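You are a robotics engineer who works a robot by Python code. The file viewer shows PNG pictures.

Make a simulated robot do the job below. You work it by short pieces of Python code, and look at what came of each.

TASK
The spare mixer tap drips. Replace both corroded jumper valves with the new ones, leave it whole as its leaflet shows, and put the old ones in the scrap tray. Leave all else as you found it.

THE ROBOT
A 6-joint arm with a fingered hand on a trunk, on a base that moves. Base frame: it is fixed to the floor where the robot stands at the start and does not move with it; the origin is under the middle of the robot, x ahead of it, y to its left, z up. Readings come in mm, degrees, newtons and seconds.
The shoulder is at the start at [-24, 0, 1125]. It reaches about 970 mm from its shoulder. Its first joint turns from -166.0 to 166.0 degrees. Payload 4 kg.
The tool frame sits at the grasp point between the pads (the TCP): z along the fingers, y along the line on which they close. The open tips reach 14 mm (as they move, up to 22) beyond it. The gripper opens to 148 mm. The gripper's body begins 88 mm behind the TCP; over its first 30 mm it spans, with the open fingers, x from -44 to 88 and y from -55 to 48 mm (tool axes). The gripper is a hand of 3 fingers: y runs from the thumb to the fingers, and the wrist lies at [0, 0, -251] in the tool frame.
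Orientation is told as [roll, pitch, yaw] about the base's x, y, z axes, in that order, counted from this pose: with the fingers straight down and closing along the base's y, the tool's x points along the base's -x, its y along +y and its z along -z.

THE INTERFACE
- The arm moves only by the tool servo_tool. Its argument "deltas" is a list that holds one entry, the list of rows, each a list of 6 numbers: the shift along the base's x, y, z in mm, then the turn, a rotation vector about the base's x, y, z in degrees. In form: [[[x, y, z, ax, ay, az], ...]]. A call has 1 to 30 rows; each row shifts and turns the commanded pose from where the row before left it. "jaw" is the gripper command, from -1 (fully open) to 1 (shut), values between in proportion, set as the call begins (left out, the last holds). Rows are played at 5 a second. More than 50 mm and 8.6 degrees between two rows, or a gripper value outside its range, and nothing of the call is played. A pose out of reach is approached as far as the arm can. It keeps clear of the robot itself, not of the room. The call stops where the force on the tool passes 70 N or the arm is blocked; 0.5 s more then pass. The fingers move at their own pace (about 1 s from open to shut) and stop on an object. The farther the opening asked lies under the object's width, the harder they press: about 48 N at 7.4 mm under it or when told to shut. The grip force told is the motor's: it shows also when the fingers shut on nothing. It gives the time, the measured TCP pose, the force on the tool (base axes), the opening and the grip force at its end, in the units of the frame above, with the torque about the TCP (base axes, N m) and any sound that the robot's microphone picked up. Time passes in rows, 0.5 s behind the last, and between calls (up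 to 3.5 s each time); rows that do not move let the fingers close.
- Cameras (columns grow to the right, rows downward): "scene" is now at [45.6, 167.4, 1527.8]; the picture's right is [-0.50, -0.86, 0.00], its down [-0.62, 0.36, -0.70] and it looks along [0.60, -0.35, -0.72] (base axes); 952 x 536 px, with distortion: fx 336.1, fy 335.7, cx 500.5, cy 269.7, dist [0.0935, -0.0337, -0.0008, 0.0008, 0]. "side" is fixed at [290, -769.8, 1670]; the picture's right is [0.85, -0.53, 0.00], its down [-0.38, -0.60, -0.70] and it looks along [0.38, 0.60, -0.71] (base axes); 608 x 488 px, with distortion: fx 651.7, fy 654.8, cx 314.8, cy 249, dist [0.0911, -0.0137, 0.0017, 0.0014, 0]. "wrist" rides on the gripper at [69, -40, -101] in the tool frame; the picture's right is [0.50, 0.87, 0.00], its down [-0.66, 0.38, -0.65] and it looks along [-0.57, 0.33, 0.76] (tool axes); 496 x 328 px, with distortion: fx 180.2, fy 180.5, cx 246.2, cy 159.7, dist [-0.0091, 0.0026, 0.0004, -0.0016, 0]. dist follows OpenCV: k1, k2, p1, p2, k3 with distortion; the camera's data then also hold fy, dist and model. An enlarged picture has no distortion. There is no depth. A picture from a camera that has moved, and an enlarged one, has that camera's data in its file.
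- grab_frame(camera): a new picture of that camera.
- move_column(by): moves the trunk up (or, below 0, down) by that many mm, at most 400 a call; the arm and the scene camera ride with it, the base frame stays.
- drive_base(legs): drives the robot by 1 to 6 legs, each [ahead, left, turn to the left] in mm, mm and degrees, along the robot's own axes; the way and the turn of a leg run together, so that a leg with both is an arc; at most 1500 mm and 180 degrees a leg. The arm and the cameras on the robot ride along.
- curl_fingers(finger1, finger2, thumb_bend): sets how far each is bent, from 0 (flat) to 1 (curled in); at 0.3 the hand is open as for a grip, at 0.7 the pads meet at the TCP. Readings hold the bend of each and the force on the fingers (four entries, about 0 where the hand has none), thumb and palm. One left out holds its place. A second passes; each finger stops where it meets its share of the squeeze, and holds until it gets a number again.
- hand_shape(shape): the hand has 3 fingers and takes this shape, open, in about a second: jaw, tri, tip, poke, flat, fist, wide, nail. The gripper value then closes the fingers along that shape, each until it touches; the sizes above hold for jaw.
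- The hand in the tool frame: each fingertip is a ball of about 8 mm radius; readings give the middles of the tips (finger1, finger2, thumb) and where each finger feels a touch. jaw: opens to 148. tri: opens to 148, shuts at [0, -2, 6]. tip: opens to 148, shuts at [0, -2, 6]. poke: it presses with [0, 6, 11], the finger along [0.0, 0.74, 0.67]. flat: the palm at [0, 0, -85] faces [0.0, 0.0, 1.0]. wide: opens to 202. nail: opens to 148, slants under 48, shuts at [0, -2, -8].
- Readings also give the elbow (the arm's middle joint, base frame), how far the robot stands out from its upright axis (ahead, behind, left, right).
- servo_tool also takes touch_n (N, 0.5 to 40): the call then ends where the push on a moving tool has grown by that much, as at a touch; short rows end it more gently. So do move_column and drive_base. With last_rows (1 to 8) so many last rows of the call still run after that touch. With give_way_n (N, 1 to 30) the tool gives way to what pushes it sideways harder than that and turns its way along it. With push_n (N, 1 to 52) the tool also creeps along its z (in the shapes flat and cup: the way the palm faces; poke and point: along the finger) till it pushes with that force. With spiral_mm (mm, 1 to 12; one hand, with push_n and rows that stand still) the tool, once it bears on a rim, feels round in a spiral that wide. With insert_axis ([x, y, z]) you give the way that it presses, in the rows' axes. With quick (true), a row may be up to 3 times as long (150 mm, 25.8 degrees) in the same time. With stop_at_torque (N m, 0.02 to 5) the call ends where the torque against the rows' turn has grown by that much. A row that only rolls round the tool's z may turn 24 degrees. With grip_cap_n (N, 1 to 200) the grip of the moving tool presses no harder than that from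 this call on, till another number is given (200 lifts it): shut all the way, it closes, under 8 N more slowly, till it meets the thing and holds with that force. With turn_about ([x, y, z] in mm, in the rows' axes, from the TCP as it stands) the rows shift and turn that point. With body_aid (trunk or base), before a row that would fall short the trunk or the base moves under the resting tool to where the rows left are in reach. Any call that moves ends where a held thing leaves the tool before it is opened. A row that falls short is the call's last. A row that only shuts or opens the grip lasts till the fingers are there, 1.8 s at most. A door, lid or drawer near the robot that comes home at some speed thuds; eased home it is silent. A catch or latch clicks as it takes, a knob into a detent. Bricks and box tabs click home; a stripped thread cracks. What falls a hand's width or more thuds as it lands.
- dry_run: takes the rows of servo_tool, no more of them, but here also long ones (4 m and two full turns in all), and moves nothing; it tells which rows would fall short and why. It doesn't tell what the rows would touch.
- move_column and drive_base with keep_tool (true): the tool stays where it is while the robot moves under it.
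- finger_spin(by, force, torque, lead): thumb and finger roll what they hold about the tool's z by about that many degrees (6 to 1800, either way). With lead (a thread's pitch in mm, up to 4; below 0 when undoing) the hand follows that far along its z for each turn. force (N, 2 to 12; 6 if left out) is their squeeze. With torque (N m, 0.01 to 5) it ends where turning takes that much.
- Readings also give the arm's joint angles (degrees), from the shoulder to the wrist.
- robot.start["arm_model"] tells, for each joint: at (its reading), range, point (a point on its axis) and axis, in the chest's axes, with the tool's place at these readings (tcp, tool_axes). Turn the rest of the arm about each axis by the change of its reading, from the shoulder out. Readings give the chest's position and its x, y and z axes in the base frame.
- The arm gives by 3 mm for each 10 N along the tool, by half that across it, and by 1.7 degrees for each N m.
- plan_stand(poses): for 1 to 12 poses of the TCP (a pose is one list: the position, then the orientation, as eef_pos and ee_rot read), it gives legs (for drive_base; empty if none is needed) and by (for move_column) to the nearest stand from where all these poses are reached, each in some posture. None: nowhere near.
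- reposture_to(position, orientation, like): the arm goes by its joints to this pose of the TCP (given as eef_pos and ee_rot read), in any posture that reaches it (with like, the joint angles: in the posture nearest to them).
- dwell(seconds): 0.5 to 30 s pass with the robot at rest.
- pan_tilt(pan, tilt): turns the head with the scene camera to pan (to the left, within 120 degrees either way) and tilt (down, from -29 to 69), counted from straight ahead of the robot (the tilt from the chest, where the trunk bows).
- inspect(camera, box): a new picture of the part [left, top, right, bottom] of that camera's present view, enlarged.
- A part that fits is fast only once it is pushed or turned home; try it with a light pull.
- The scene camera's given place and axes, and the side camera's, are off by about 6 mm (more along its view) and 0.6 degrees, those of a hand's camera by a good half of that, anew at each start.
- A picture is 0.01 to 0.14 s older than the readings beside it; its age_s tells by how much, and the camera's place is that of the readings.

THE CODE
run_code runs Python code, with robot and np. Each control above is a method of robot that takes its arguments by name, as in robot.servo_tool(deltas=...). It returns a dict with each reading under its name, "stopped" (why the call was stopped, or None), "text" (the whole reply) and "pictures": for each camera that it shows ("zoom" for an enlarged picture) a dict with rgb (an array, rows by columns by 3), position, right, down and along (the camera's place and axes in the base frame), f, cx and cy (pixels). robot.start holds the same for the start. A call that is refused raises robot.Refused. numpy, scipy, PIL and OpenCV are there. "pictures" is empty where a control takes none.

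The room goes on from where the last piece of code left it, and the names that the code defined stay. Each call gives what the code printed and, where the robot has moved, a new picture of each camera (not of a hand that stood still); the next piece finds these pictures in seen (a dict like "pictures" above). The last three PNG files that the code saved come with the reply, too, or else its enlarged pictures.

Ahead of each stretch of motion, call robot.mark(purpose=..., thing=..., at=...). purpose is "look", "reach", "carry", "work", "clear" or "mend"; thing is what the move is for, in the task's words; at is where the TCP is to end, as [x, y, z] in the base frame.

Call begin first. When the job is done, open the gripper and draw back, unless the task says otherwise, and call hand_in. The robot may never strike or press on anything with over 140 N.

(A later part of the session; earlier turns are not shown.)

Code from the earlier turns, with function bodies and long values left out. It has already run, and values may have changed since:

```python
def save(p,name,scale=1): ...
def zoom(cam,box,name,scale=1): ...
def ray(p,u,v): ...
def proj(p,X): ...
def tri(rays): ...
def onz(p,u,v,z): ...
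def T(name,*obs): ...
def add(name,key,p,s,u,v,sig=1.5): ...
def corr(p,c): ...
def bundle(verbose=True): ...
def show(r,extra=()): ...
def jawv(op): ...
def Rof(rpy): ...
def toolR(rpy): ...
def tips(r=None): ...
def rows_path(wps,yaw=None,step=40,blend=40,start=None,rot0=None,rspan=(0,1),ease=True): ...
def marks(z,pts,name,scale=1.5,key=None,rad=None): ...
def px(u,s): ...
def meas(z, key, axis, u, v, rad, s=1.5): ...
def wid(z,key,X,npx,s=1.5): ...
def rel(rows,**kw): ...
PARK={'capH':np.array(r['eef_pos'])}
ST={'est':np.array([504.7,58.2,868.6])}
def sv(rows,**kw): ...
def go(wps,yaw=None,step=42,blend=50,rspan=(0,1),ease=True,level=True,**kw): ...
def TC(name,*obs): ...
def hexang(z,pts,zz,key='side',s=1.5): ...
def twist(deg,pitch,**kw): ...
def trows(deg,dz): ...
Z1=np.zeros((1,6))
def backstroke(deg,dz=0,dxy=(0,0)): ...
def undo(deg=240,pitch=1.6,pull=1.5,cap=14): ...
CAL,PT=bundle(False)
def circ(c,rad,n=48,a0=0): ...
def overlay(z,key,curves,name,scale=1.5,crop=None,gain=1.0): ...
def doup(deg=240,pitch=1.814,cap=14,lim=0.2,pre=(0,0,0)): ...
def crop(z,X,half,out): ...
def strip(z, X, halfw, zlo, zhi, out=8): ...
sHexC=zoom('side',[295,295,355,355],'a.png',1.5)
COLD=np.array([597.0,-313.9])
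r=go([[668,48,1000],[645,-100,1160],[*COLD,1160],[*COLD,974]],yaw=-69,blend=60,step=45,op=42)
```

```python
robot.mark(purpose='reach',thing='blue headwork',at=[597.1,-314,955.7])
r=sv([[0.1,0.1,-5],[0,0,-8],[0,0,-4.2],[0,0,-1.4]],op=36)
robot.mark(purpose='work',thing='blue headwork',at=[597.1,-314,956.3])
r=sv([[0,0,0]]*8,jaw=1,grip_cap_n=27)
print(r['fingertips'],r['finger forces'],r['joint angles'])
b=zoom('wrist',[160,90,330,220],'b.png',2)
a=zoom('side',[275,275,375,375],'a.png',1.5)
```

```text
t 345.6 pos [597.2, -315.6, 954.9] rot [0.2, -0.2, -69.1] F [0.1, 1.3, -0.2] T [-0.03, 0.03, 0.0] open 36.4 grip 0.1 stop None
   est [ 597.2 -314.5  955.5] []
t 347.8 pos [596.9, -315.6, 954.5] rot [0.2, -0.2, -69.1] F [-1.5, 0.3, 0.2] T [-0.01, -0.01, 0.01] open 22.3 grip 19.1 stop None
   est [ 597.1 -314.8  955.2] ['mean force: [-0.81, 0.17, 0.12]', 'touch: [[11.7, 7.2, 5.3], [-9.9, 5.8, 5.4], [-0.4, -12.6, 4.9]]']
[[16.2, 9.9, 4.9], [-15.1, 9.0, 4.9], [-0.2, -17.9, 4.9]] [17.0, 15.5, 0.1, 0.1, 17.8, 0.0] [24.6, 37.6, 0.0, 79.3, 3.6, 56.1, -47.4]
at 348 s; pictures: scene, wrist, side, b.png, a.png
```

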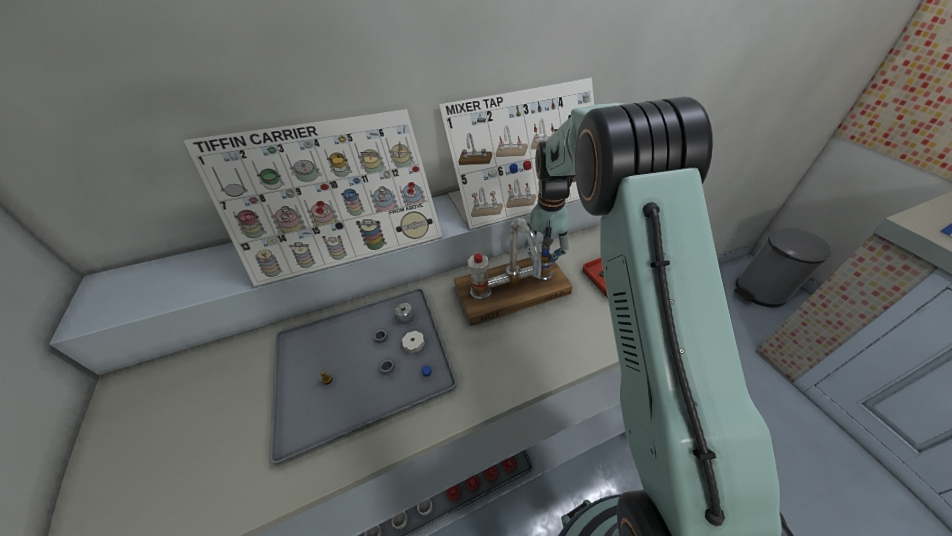

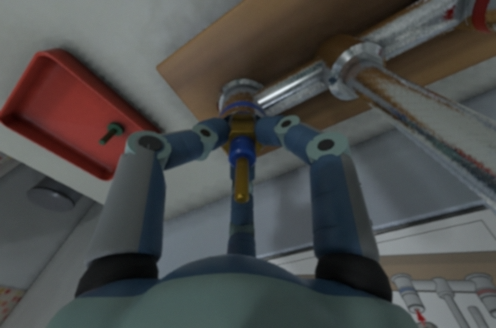

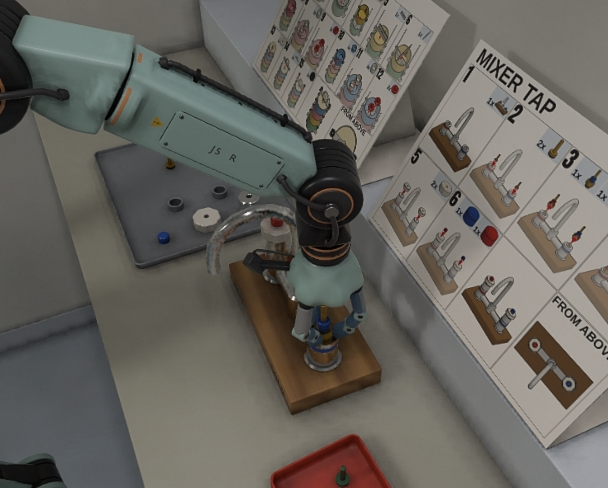

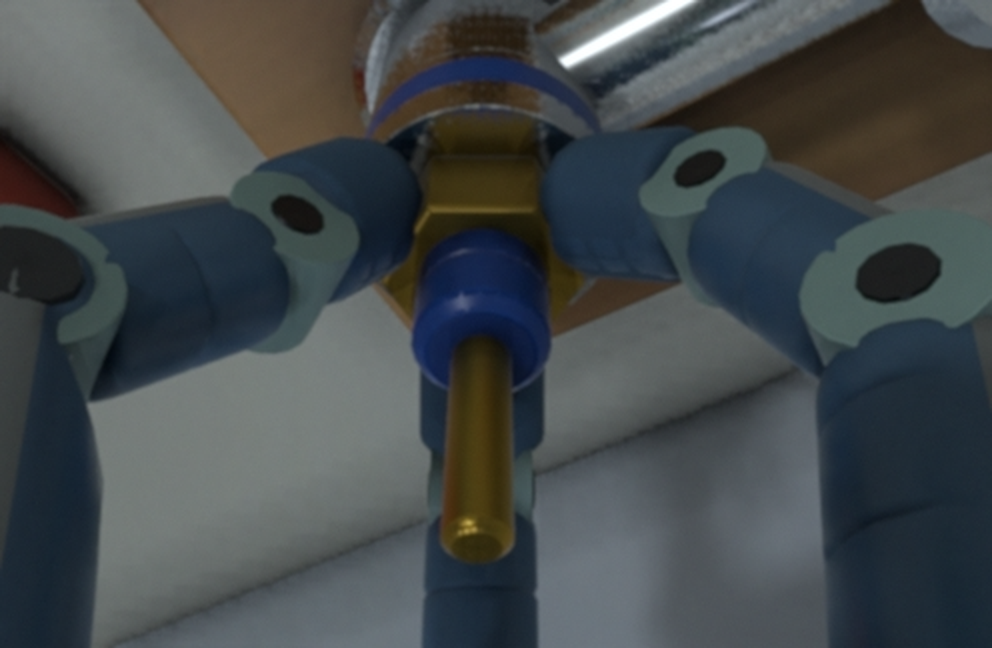

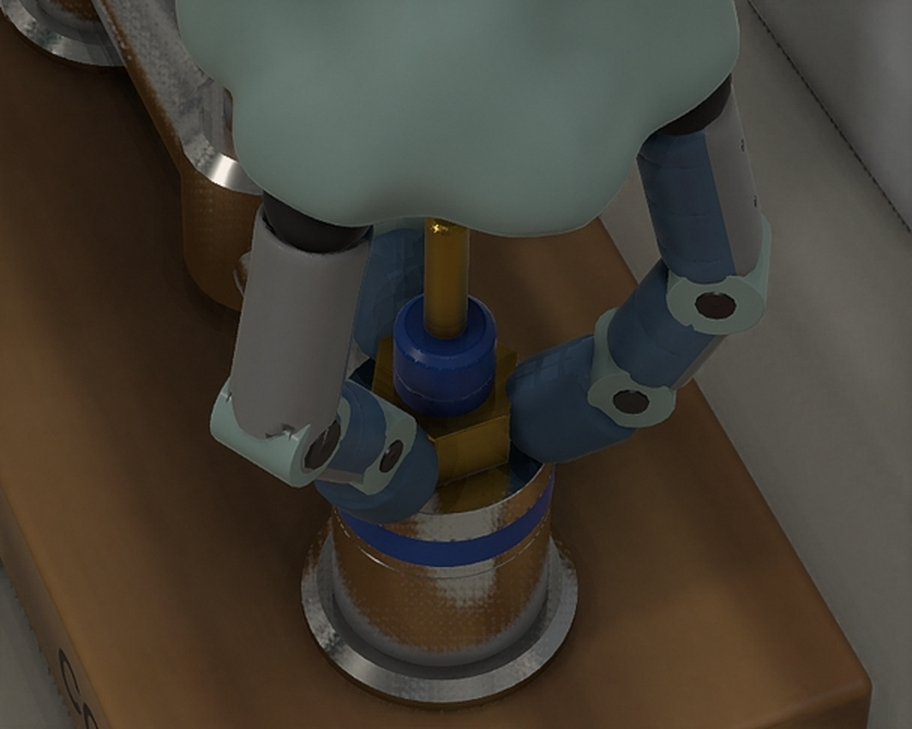

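```python
ang=[0,0,0,3,5,6,7,8,8,8]
rows=np.zeros((len(ang),6)); rows[:,5]=ang; rows[:,2]=np.array(ang)/360*1.8; rows[0,:3]=[0,0.3,0.3]
r=sv(rows,jaw=1,grip_cap_n=27,stop_at_torque=0.55)
print(r['fingertips'],r['finger forces'],r['joint angles'])
b=zoom('wrist',[160,90,330,220],'b.png',2)
a=zoom('side',[275,275,375,375],'a.png',1.5)
```

```text
t 350.7 pos [599.6, -314.3, 954.8] rot [0.2, -0.3, -23.8] F [5.6, -0.2, -0.8] T [0.0, 0.05, -0.01] open 22.0 grip 27.5 stop None
   est [ 597.9 -314.5  955.4] ['touch: [[14.4, 5.7, 5.4], [-8.3, 6.6, 5.4], [1.6, -12.9, 4.6]]']
[[18.3, 7.4, 4.8], [-11.8, 10.2, 6.3], [-0.2, -17.9, 4.9]] [26.9, 22.5, 0.0, 0.1, 26.3, 0.0] [24.7, 37.6, 0.0, 79.2, 3.9, 56.1, -92.8]
at 351 s; pictures: scene, wrist, side, b.png, a.png
```

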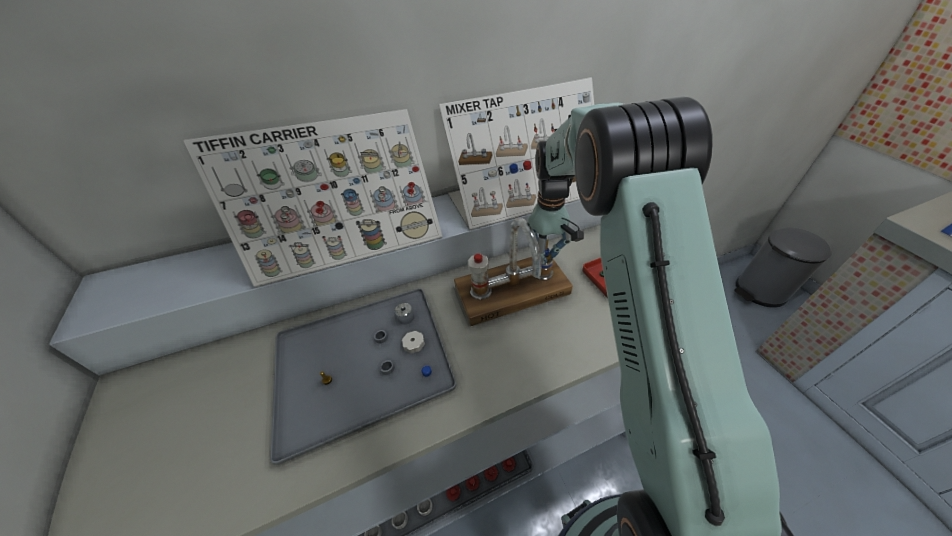

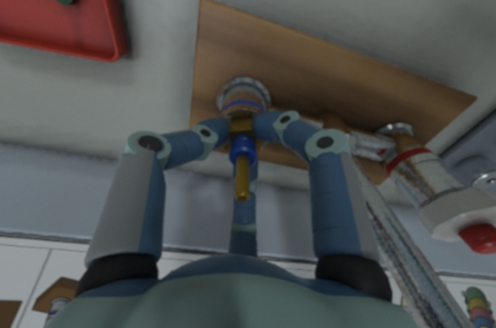

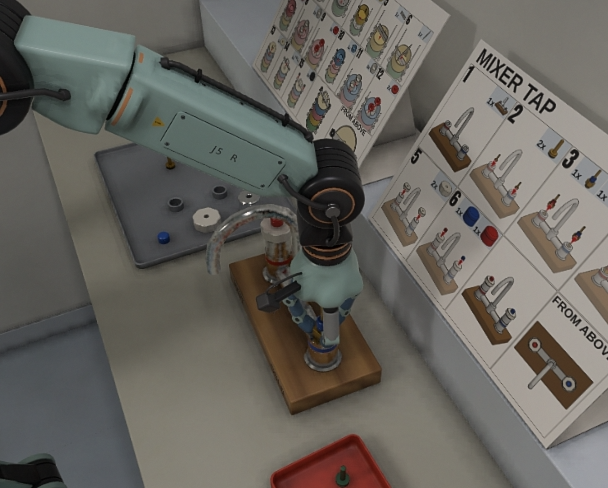

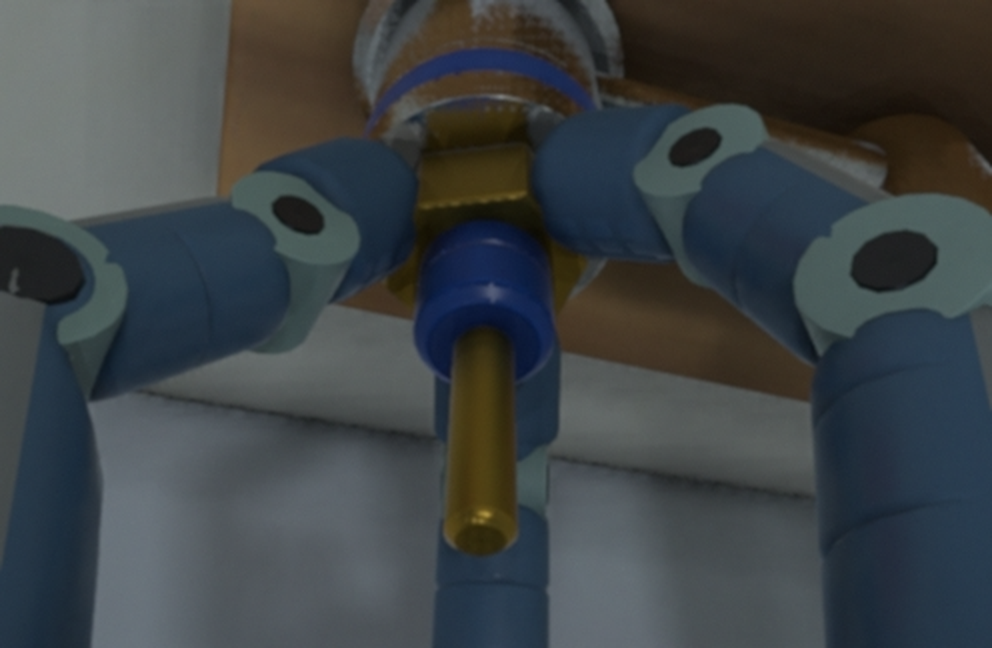

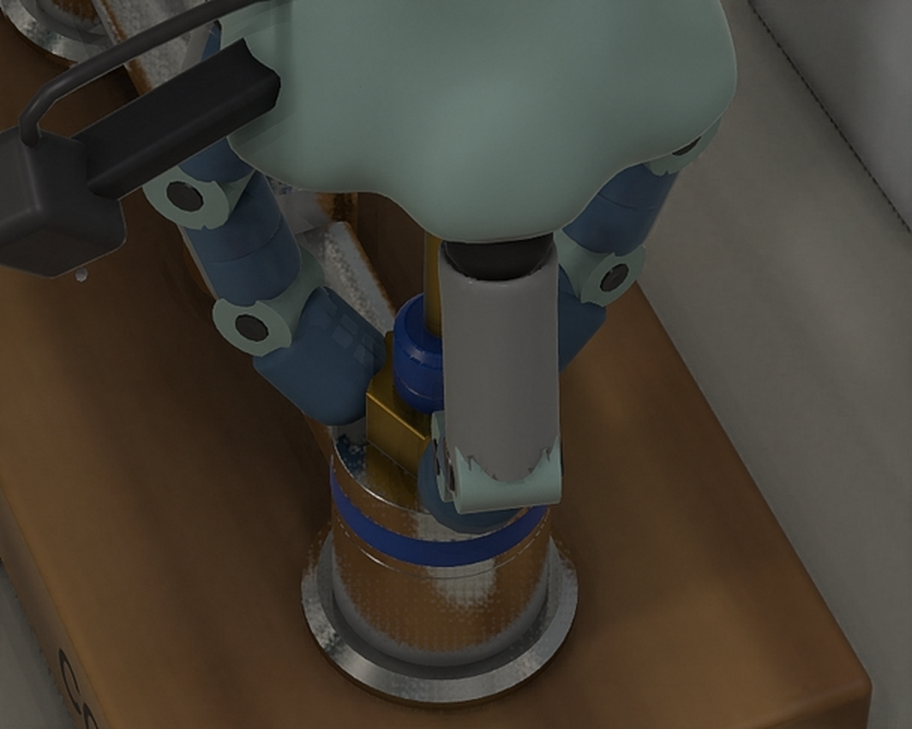

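```python
rows=np.r_[Z1,trows(74.5,74.5/360*1.8),Z1,Z1]
r=sv(rows,jaw=1,grip_cap_n=14,stop_at_torque=0.3)
print(r['fingertips'],r['finger forces'],r['joint angles'])
TURN=119.5
b=zoom('wrist',[160,90,330,220],'b.png',2)
a=zoom('side',[275,275,375,375],'a.png',1.5)
```

```text
t 352.4 pos [598.1, -312.4, 954.7] rot [-0.1, -0.4, 50.8] F [-0.1, 2.3, 0.2] T [-0.01, -0.03, -0.01] open 21.9 grip 14.1 stop None
   est [ 597.9 -313.8  955.5] ['mean force: [1.07, 2.81, -0.13]', 'touch: [[12.0, 7.7, 5.2], [-10.1, 5.7, 4.6], [0.3, -13.0, 5.2]]']
[[16.5, 8.7, 4.3], [-14.8, 9.2, 5.4], [-0.2, -17.9, 4.9]] [13.4, 13.3, 0.0, 0.0, 13.8, 0.1] [24.7, 37.4, 0.0, 79.4, 4.2, 56.1, -167.5]
at 352 s; pictures: scene, wrist, side, b.png, a.png
```

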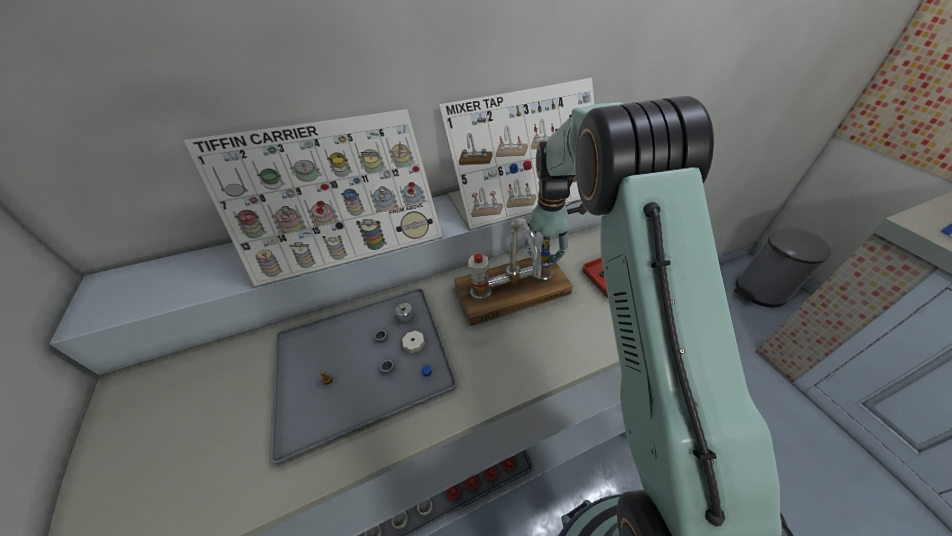

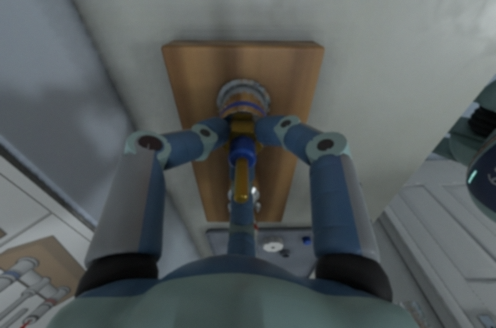

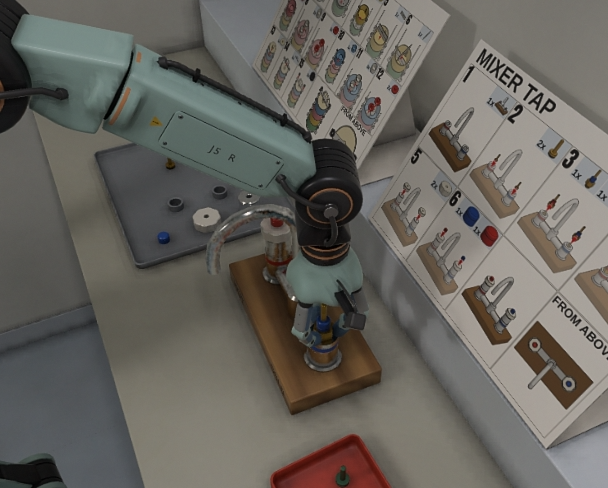

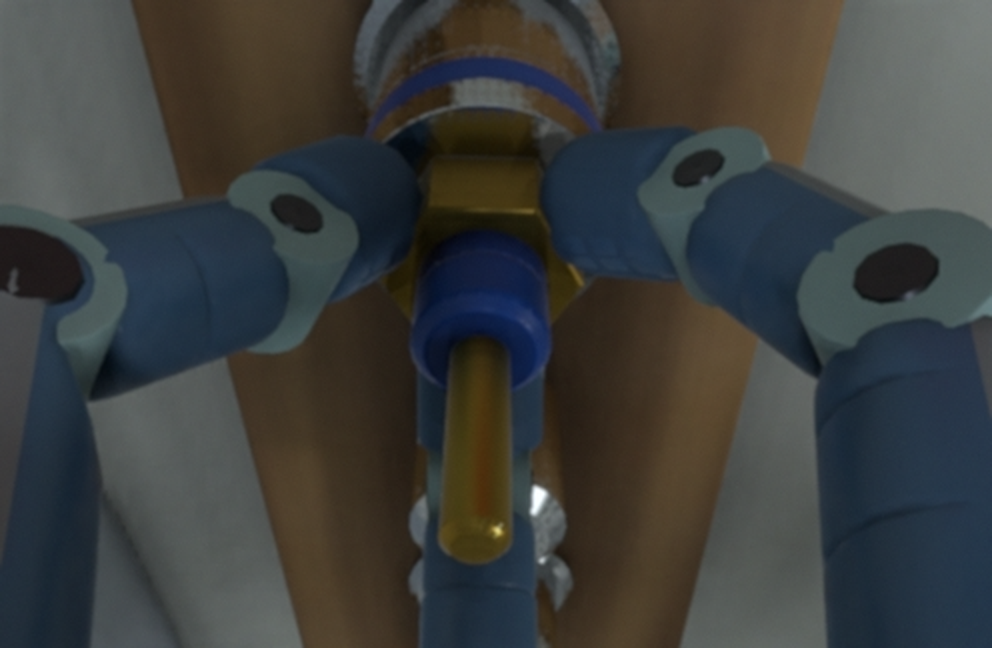

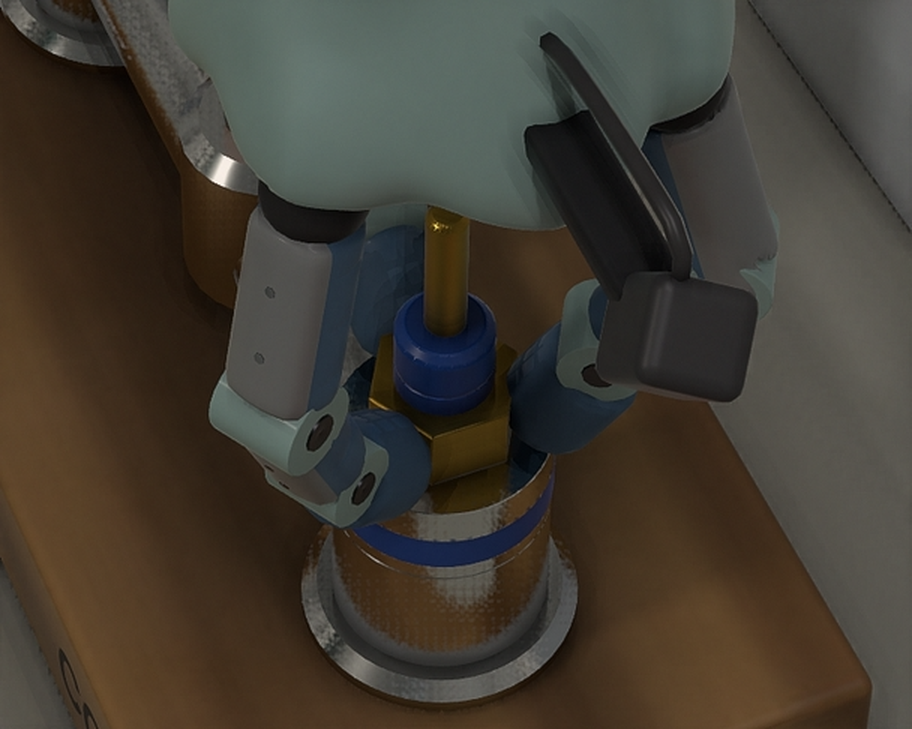

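```python
def stroke_up(pull=0,cap=12):
    global TURN
    r=backstroke(-120)
    if r['stopped']: return r
    rows=np.r_[Z1,trows(120,120/360*1.85)]
    if pull: rows=np.r_[rows,[[0,0,pull,0,0,0]],Z1,Z1,Z1]
    r=sv(rows,jaw=1,grip_cap_n=cap,stop_at_torque=0.3); TURN+=120
    print(TURN,r['fingertips'],r['finger forces'],r['joint angles'][-1]); return r
robot.mark(purpose='work',thing='blue headwork',at=[597.3,-314,959])
for i in range(5):
    r=stroke_up()
    if r['stopped'] or np.hypot(*r['ft_force'][:2])>4.5 or abs(r['ft_force'][2])>5: print('check'); break
b=zoom('wrist',[160,90,330,220],'b.png',2)
a=zoom('side',[275,275,375,375],'a.png',1.5)
```

```text
t 355.1 pos [597.3, -315.0, 955.2] rot [0.1, -0.4, -69.8] F [-0.9, 0.1, -0.1] T [-0.01, -0.01, -0.02] open 37.5 grip 0.0 stop None
   est [ 597.7 -314.2  955.4] []
t 357.7 pos [596.9, -313.6, 955.2] rot [0.1, -0.3, 50.9] F [1.3, 2.2, 0.2] T [-0.01, 0.02, -0.04] open 22.8 grip 12.0 stop None
   est [ 597.5 -314.   955.8] ['touch: [[12.1, 7.2, 6.4], [-10.6, 5.7, 4.4], [-0.7, -12.9, 4.2]]']
239.5 [[16.2, 11.0, 6.3], [-16.4, 8.4, 5.2], [0.3, -18.8, 4.0]] [9.5, 9.2, 0.1, 0.0, 8.8, 0.0] -167.6
t 360.4 pos [596.8, -314.0, 955.6] rot [0.3, -0.2, -69.8] F [1.5, 0.0, 0.3] T [0.0, 0.01, 0.0] open 37.4 grip 0.0 stop None
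   est [ 597.3 -314.   955.7] []
t 362.9 pos [597.7, -311.8, 956.1] rot [0.2, -0.1, 50.6] F [-0.2, 0.6, 0.2] T [0.0, -0.01, -0.04] open 23.4 grip 8.7 stop None
   est [ 597.4 -313.3  956.3] ['touch: [[11.5, 6.3, 5.9], [-10.2, 8.2, 4.3], [-1.1, -12.8, 5.3]]']
359.5 [[16.1, 10.0, 6.2], [-16.2, 9.1, 4.7], [-0.9, -18.3, 5.1]] [11.0, 10.0, 0.0, 0.0, 9.9, 0.1] -167.1
t 365.5 pos [596.7, -313.6, 956.7] rot [0.0, -0.4, -69.8] F [0.0, 0.3, -0.2] T [-0.01, -0.02, 0.02] open 36.8 grip 0.1 stop None
   est [ 597.2 -313.4  956.4] []
t 368.4 pos [597.3, -312.6, 957.9] rot [0.3, -0.2, 50.5] F [0.1, 0.5, 0.1] T [0.0, 0.04, -0.03] open 22.8 grip 8.7 stop None
   est [ 597.2 -313.2  957.3] ['touch: [[11.0, 6.6, 6.4], [-10.7, 7.1, 5.8], [-0.7, -12.7, 4.7]]']
479.5 [[16.6, 8.8, 6.0], [-16.5, 9.2, 5.5], [0.3, -19.1, 4.9]] [9.1, 8.1, 0.0, 0.0, 7.5, 0.0] -167.3
t 371.1 pos [597.4, -313.0, 958.1] rot [-0.1, -0.5, -69.7] F [-0.2, 0.3, -0.2] T [0.0, -0.01, 0.02] open 35.0 grip 0.1 stop None
   est [ 597.3 -313.1  957.5] []
t 373.5 pos [596.7, -313.3, 958.3] rot [0.3, -0.1, 50.5] F [-0.7, 0.0, 0.5] T [0.0, 0.0, 0.0] open 21.8 grip 8.5 stop None
   est [ 597.1 -313.2  958.2] ['touch: [[11.8, 7.4, 5.8], [-10.6, 6.4, 6.0], [-1.2, -13.2, 6.4]]']
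599.5 [[15.9, 9.9, 5.9], [-15.8, 8.5, 5.9], [0.7, -18.4, 6.6]] [10.0, 8.6, 0.0, 0.1, 9.5, 0.1] -167.2
t 376.1 pos [596.2, -313.2, 958.5] rot [0.1, -0.4, -69.7] F [-1.4, 0.8, 0.0] T [0.01, 0.0, -0.02] open 36.3 grip 0.1 stop None
   est [ 596.8 -313.2  958.3] []
t 378.6 pos [596.5, -312.9, 958.6] rot [0.1, -0.1, 50.4] F [0.1, 2.3, -0.1] T [0.0, 0.0, 0.02] open 22.5 grip 10.9 stop None
   est [ 596.7 -313.1  958.8] ['touch: [[11.1, 7.0, 5.4], [-10.8, 8.2, 4.4], [-0.8, -13.2, 5.8]]']
719.5 [[16.3, 10.3, 6.0], [-16.4, 10.0, 5.4], [-0.1, -17.7, 6.2]] [9.4, 8.4, 0.1, 0.0, 9.1, 0.0] -167.1
at 379 s; pictures: scene, wrist, side, b.png, a.png
```

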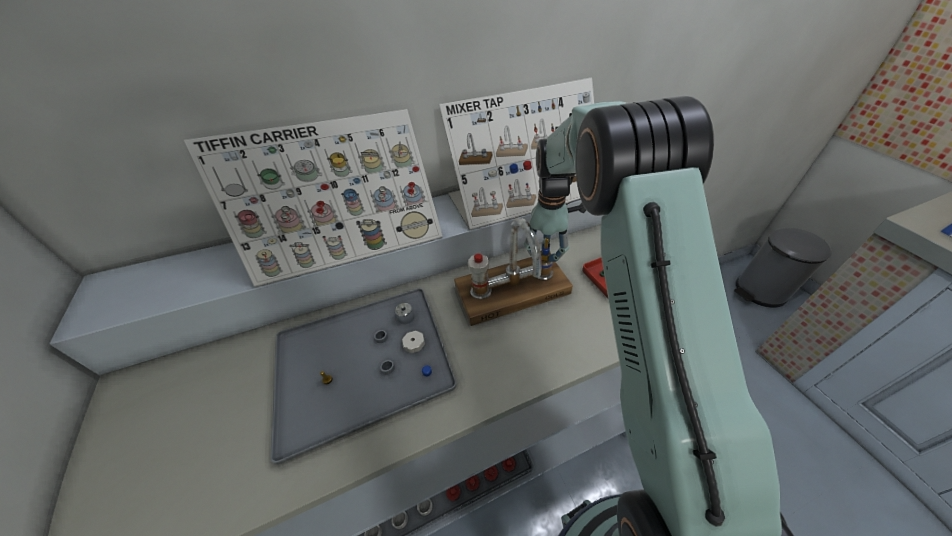

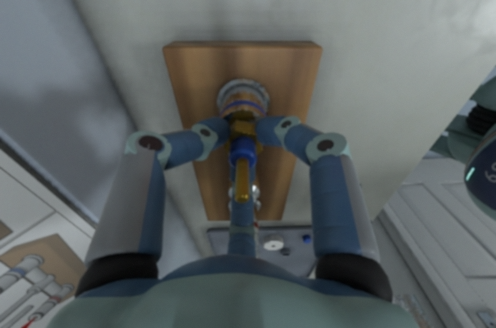

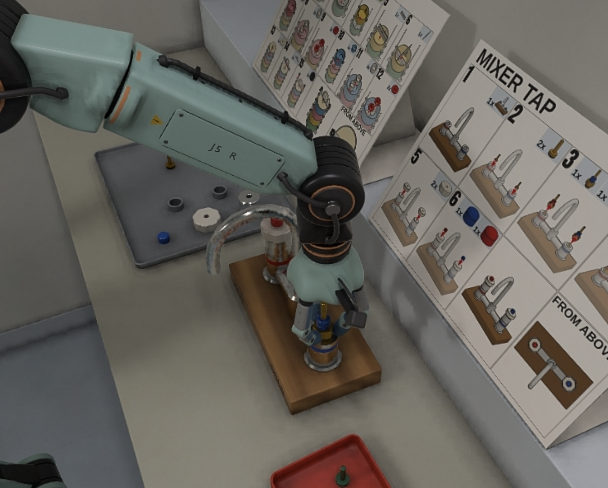

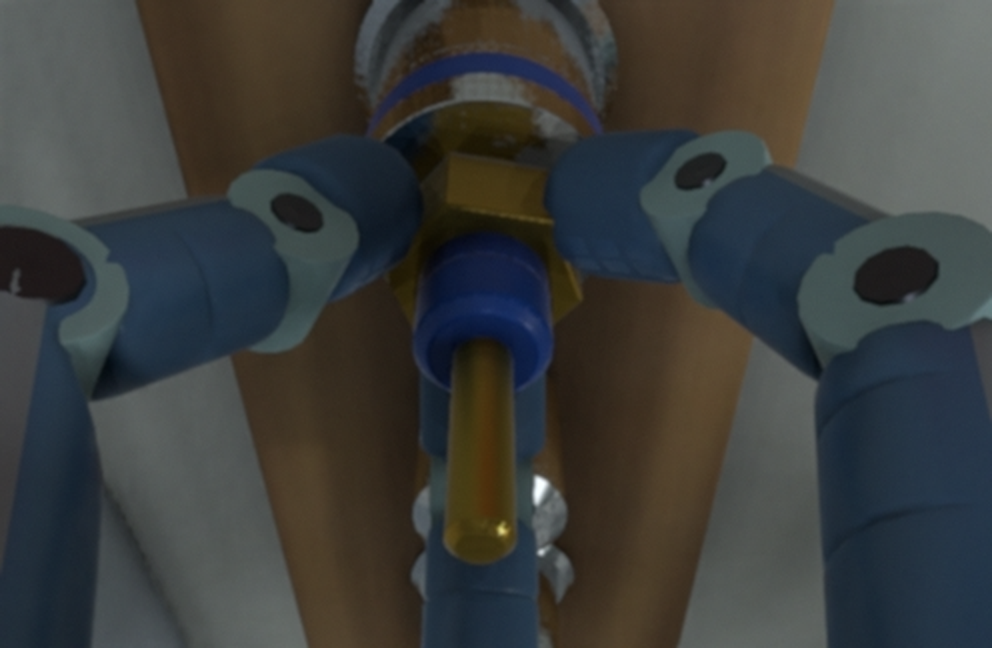

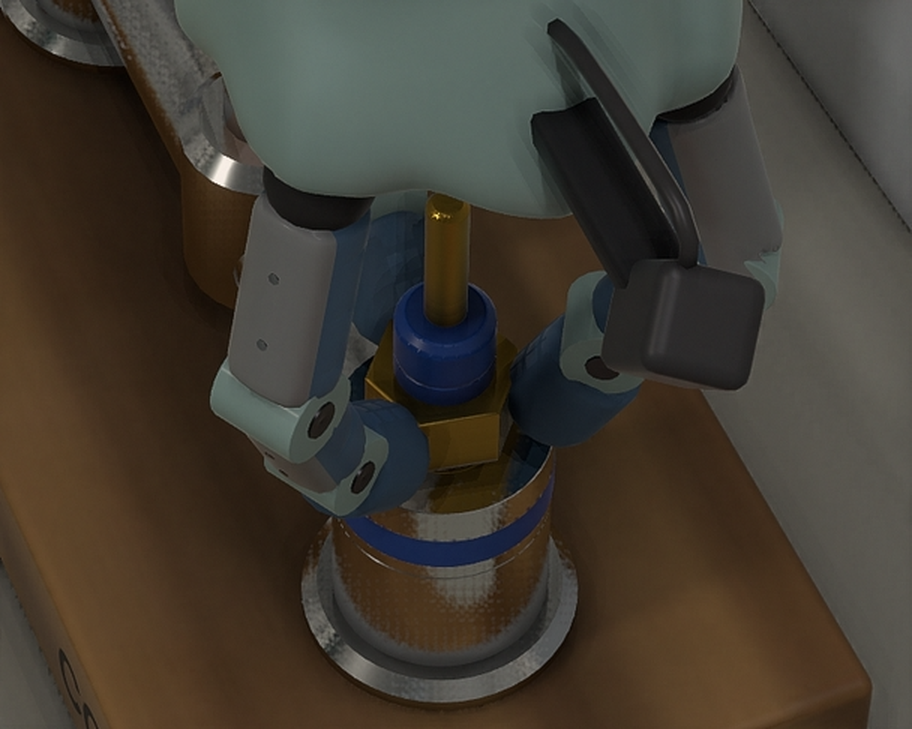

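```python
def stroke_up(pull=0,cap=12,back=124,deg=124):
    global TURN
    r=backstroke(-back)
    if r['stopped']: return r
    rows=np.r_[Z1,trows(deg,(deg-2)/360*1.85)]
    if pull: rows=np.r_[rows,[[0,0,pull,0,0,0]],Z1,Z1,Z1]
    r=sv(rows,jaw=1,grip_cap_n=cap,stop_at_torque=0.3); TURN+=deg-2
    print(TURN,r['fingertips'],r['finger forces'],r['joint angles'][-1]); return r
TURN=710
robot.mark(purpose='work',thing='blue headwork',at=[597.1,-313.5,962.5])
for i in range(5):
    r=stroke_up(back=121.7 if i==0 else 124)
    if r['stopped'] or np.hypot(*r['ft_force'][:2])>4.5 or abs(r['ft_force'][2])>5: print('check'); break
b=zoom('wrist',[160,90,330,220],'b.png',2)
a=zoom('side',[275,275,375,375],'a.png',1.5)
```

```text
t 381.3 pos [596.0, -313.6, 958.4] rot [0.0, -0.4, -71.2] F [0.3, 0.2, 1.6] T [0.01, -0.03, 0.02] open 36.1 grip 0.0 stop None
   est [ 596.5 -313.2  958.7] []
t 383.8 pos [597.4, -314.3, 959.7] rot [0.2, -0.2, 52.8] F [0.8, 0.4, 0.4] T [-0.01, -0.01, -0.04] open 21.1 grip 8.9 stop None
   est [ 596.8 -313.6  959.4] ['touch: [[13.1, 6.9, 6.1], [-11.7, 7.6, 4.7], [-1.0, -14.0, 6.3]]']
832 [[15.4, 10.2, 5.7], [-16.3, 8.7, 5.1], [0.0, -17.7, 5.8]] [11.9, 10.1, 0.0, 0.0, 11.9, 0.0] -169.5
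t 386.4 pos [597.2, -314.5, 960.1] rot [0.1, -0.5, -71.2] F [0.2, 0.3, 0.5] T [0.03, -0.01, 0.04] open 36.7 grip 0.0 stop None
   est [ 596.9 -313.8  959.6] []
t 389.3 pos [597.2, -311.3, 959.6] rot [-0.2, -0.4, 53.2] F [-1.3, 0.4, -0.2] T [0.0, 0.02, -0.01] open 23.7 grip 8.2 stop None
   est [ 597.  -313.1  960.1] ['touch: [[11.9, 6.9, 4.6], [-10.7, 6.6, 4.6], [-0.5, -12.7, 4.7]]']
954 [[15.9, 10.5, 5.0], [-16.1, 9.8, 5.4], [0.4, -19.5, 5.0]] [10.5, 10.3, 0.0, 0.1, 9.1, 0.0] -170.0
t 392.0 pos [597.8, -313.3, 959.7] rot [0.1, -0.4, -71.4] F [-0.6, 0.3, 0.3] T [-0.01, -0.02, -0.01] open 36.3 grip 0.0 stop None
   est [ 597.2 -313.1  960. ] []
t 395.0 pos [596.3, -312.9, 960.7] rot [0.2, -0.1, 52.5] F [0.0, 2.6, -0.5] T [0.02, -0.01, -0.02] open 23.1 grip 12.1 stop None
   est [ 597.  -313.1  960.6] ['touch: [[12.5, 5.9, 5.8], [-10.0, 5.3, 6.0], [0.1, -12.9, 4.7]]']
1076 [[16.5, 8.6, 6.0], [-15.3, 9.8, 6.2], [-0.7, -18.4, 5.4]] [9.8, 10.9, 0.0, 0.0, 9.3, 0.0] -169.0
t 398.3 pos [595.3, -312.8, 960.6] rot [0.0, -0.2, -71.1] F [-0.1, 0.2, -0.7] T [0.01, 0.01, 0.02] open 36.9 grip 0.1 stop None
   est [ 596.5 -313.   960.6] []
t 401.4 pos [595.7, -312.4, 961.0] rot [0.3, -0.3, 53.1] F [-0.5, 0.6, 0.7] T [-0.03, 0.01, -0.05] open 21.7 grip 8.6 stop None
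   est [ 596.2 -312.8  961.2] ['touch: [[11.1, 6.8, 7.0], [-10.8, 7.5, 5.1], [0.1, -12.5, 6.2]]']
1198 [[16.0, 9.6, 5.8], [-15.4, 10.7, 4.1], [0.4, -17.8, 6.5]] [8.6, 7.0, 0.1, 0.0, 6.5, 0.0] -169.8
t 404.0 pos [595.7, -312.8, 961.1] rot [0.0, -0.4, -71.2] F [-0.2, 0.5, 0.0] T [-0.05, 0.01, -0.03] open 35.8 grip 0.1 stop None
   est [ 596.1 -312.8  961.1] []
t 406.4 pos [596.1, -313.8, 960.6] rot [0.1, -0.1, 53.1] F [1.0, 2.5, 0.2] T [-0.04, -0.03, -0.01] open 21.6 grip 12.3 stop None
   est [ 596.1 -313.1  961.4] ['touch: [[10.2, 6.9, 5.2], [-10.7, 6.6, 5.8], [0.5, -13.4, 5.8]]']
1320 [[16.2, 10.4, 6.0], [-15.9, 8.8, 5.7], [0.4, -18.0, 6.0]] [11.1, 11.3, 0.1, 0.0, 11.2, 0.0] -169.8
at 406 s; pictures: scene, wrist, side, b.png, a.png
```

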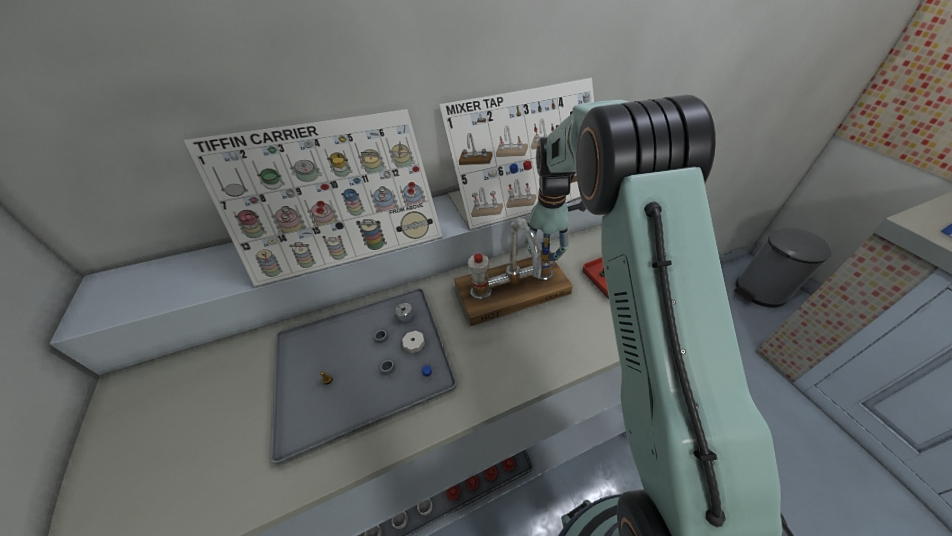

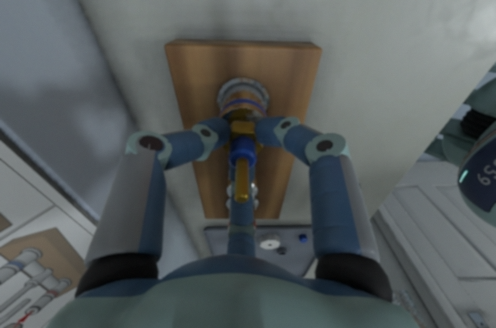

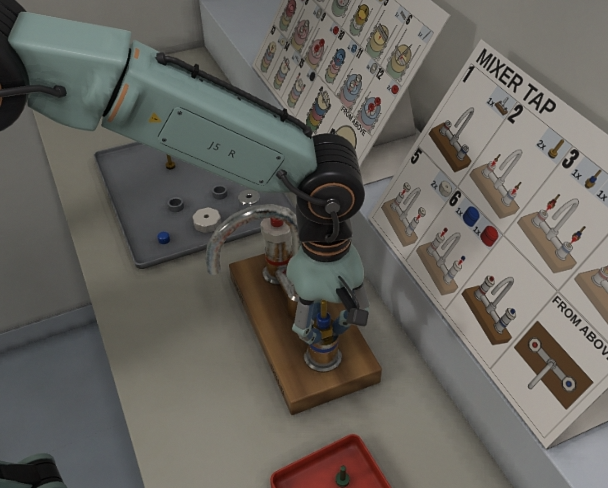

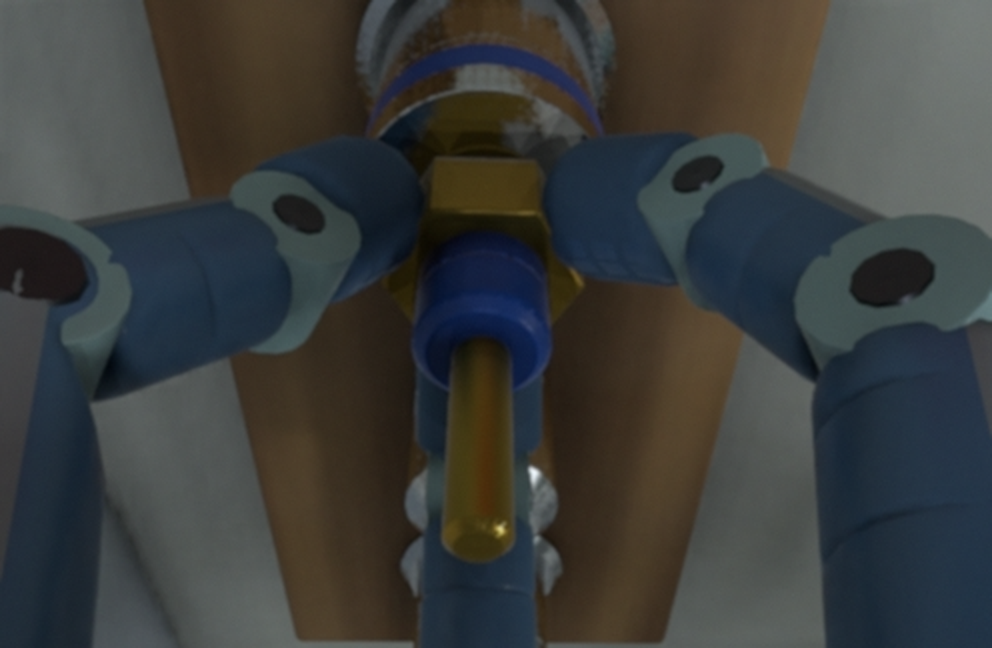

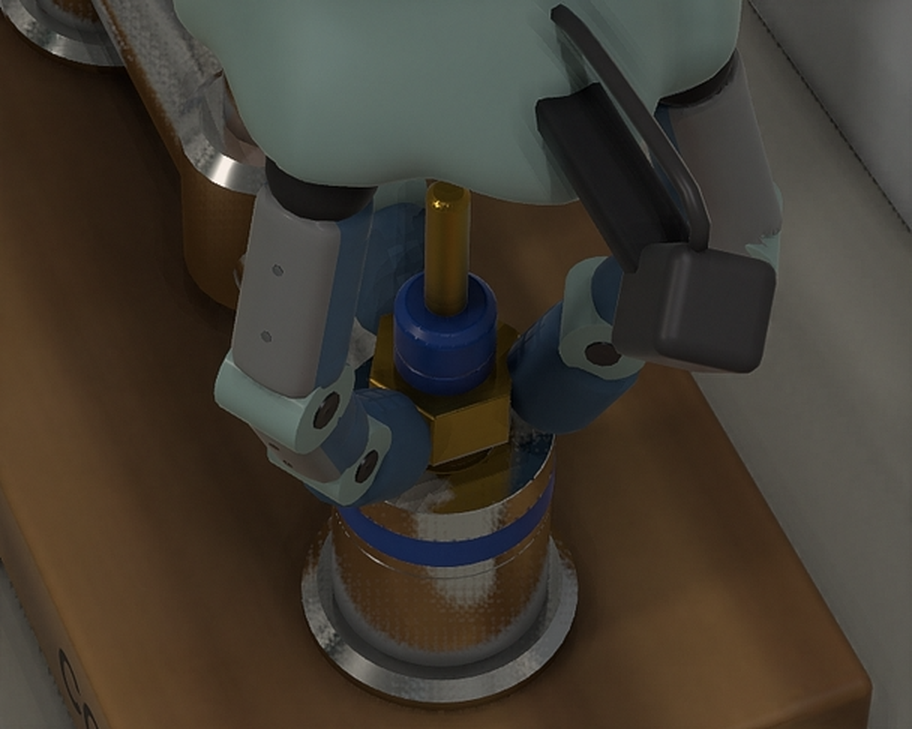

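```python
robot.mark(purpose='work',thing='blue headwork',at=[596.8,-313.3,965])
r=stroke_up()
if not r['stopped']:
    r=stroke_up(pull=2,cap=14)
b=zoom('wrist',[160,90,330,220],'b.png',2)
a=zoom('side',[275,275,375,375],'a.png',1.5)
```

```text
t 409.1 pos [597.1, -313.9, 963.2] rot [0.0, -0.5, -71.6] F [-0.5, 0.3, 0.2] T [-0.02, 0.0, -0.01] open 36.0 grip 0.0 stop None
   est [ 596.4 -313.3  962. ] []
t 411.5 pos [596.7, -313.6, 963.5] rot [-0.1, -0.2, 52.9] F [-0.7, 0.0, -0.2] T [-0.02, -0.02, -0.06] open 20.4 grip 8.4 stop None
   est [ 596.5 -313.4  962.9] ['touch: [[10.8, 6.5, 6.5], [-10.5, 6.4, 5.7], [0.4, -13.2, 6.0]]']
1442 [[15.5, 11.0, 5.6], [-16.3, 8.9, 6.1], [-0.5, -18.7, 6.1]] [9.9, 8.2, 0.0, 0.0, 10.0, 0.0] -169.5
t 414.1 pos [597.4, -313.3, 963.6] rot [0.0, -0.5, -71.4] F [-0.3, -0.4, 0.1] T [-0.01, 0.0, 0.0] open 37.0 grip 0.1 stop None
   est [ 596.8 -313.4  963.1] []
t 417.5 pos [597.0, -312.7, 966.5] rot [0.1, -0.2, 52.8] F [-0.2, -0.7, -0.8] T [0.01, 0.01, 0.03] open 23.2 grip 9.8 stop None
   est [ 596.8 -313.2  965.9] ['mean force: [-0.44, -0.32, -0.34]', 'touch: [[10.8, 6.2, 6.1], [-11.3, 6.0, 5.2], [-0.2, -14.3, 5.7]]']
1564 [[16.4, 8.7, 5.4], [-15.9, 8.6, 4.7], [-0.4, -19.6, 5.2]] [9.2, 8.6, 0.0, 0.0, 8.6, 0.0] -169.6
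at 418 s; pictures: scene, wrist, side, b.png, a.png
```

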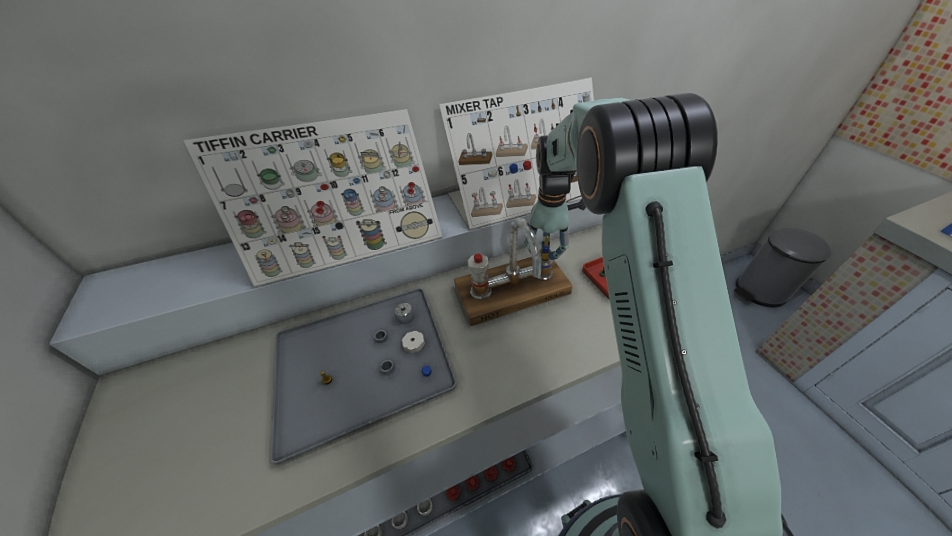

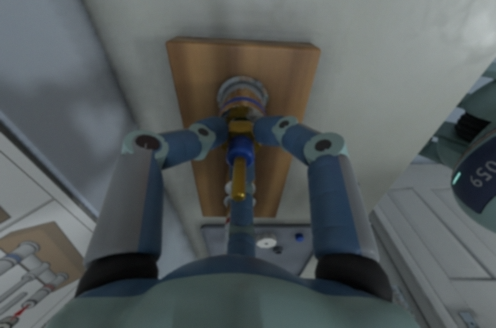

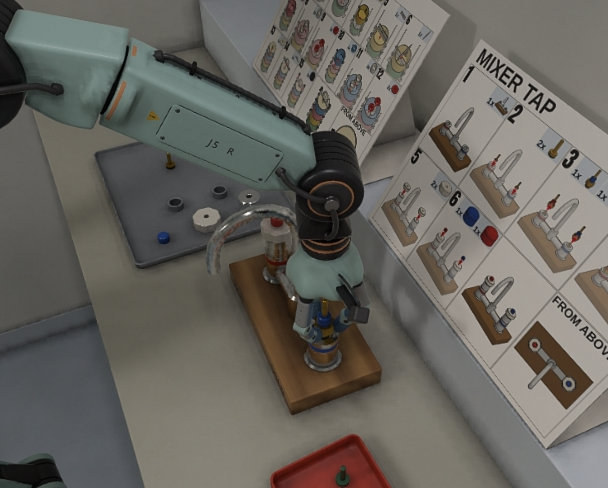

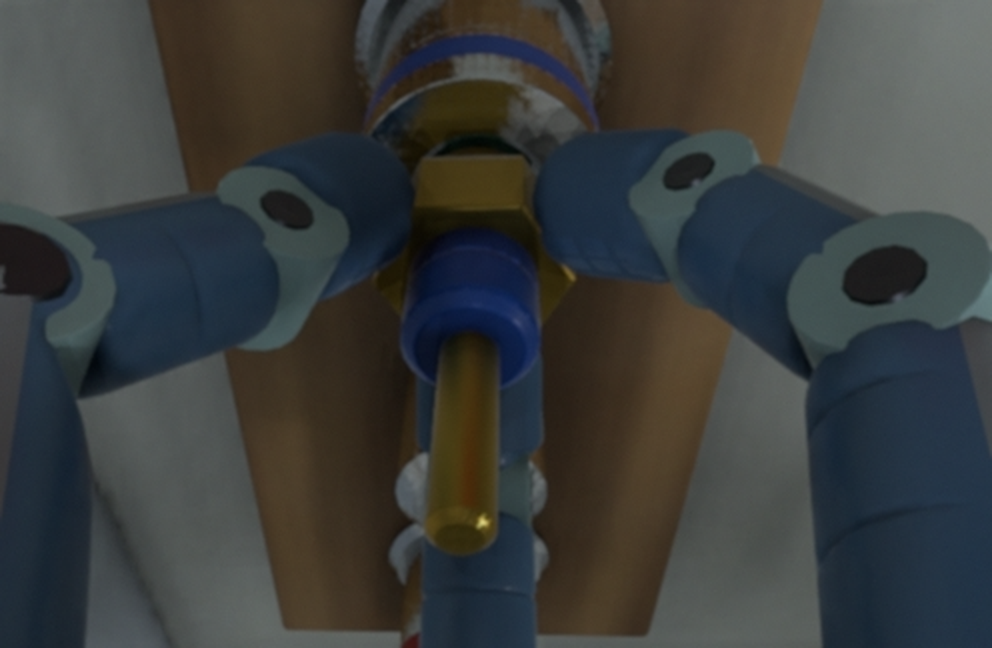

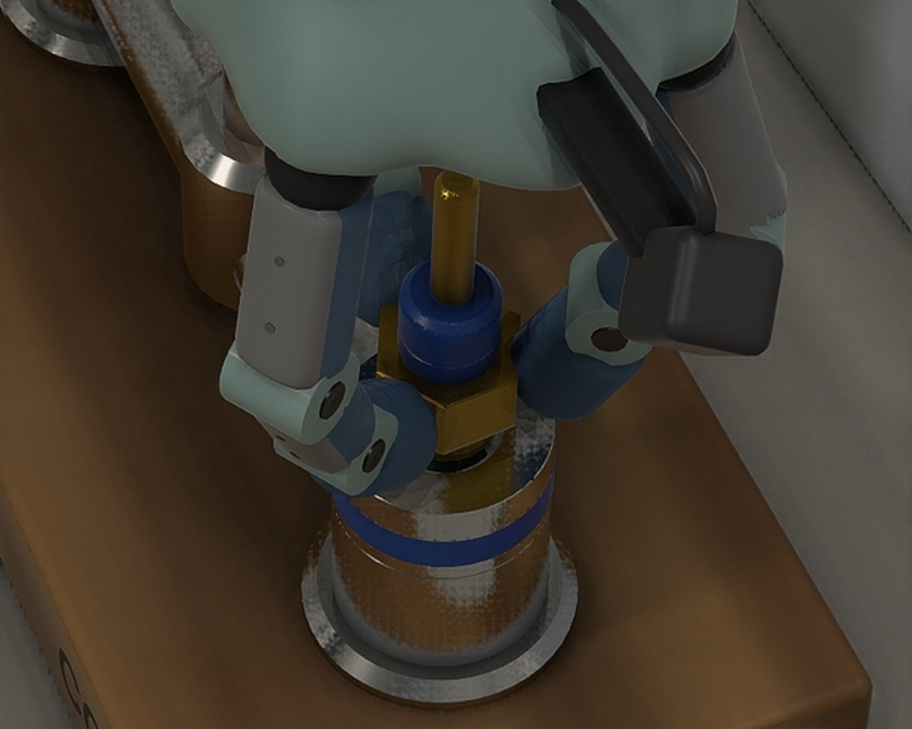

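```python
robot.mark(purpose='carry',thing='blue headwork',at=[558.9,127.8,881])
r=sv([[0,0,2],[0,0,4],[0,0,6],[0,0,9],[0,0,9],[0,0,6]],touch_n=6)
print(r['fingertips'],r['finger forces'])
wHWupC=zoom('wrist',[160,90,330,220],'b.png',2)
sHWupC=zoom('side',[275,275,375,375],'a.png',1.5)
cHWupC=zoom('scene',[515,215,585,285],'c.png',1.2)
```

```text
t 419.6 pos [597.0, -313.7, 1001.3] rot [0.1, -0.2, 52.8] F [0.3, -0.8, -0.7] T [0.03, -0.05, 0.01] open 22.2 grip 13.8 stop None
   est [ 596.9 -313.3 1001.8] ['touch: [[11.3, 6.8, 6.5], [-11.3, 6.3, 5.1], [-0.1, -13.9, 4.5]]']
[[15.0, 9.1, 6.3], [-15.9, 8.6, 4.7], [-0.4, -19.6, 5.2]] [12.5, 11.6, 0.0, 0.1, 12.4, 0.1]
at 420 s; pictures: scene, wrist, side, b.png, a.png, c.png
```

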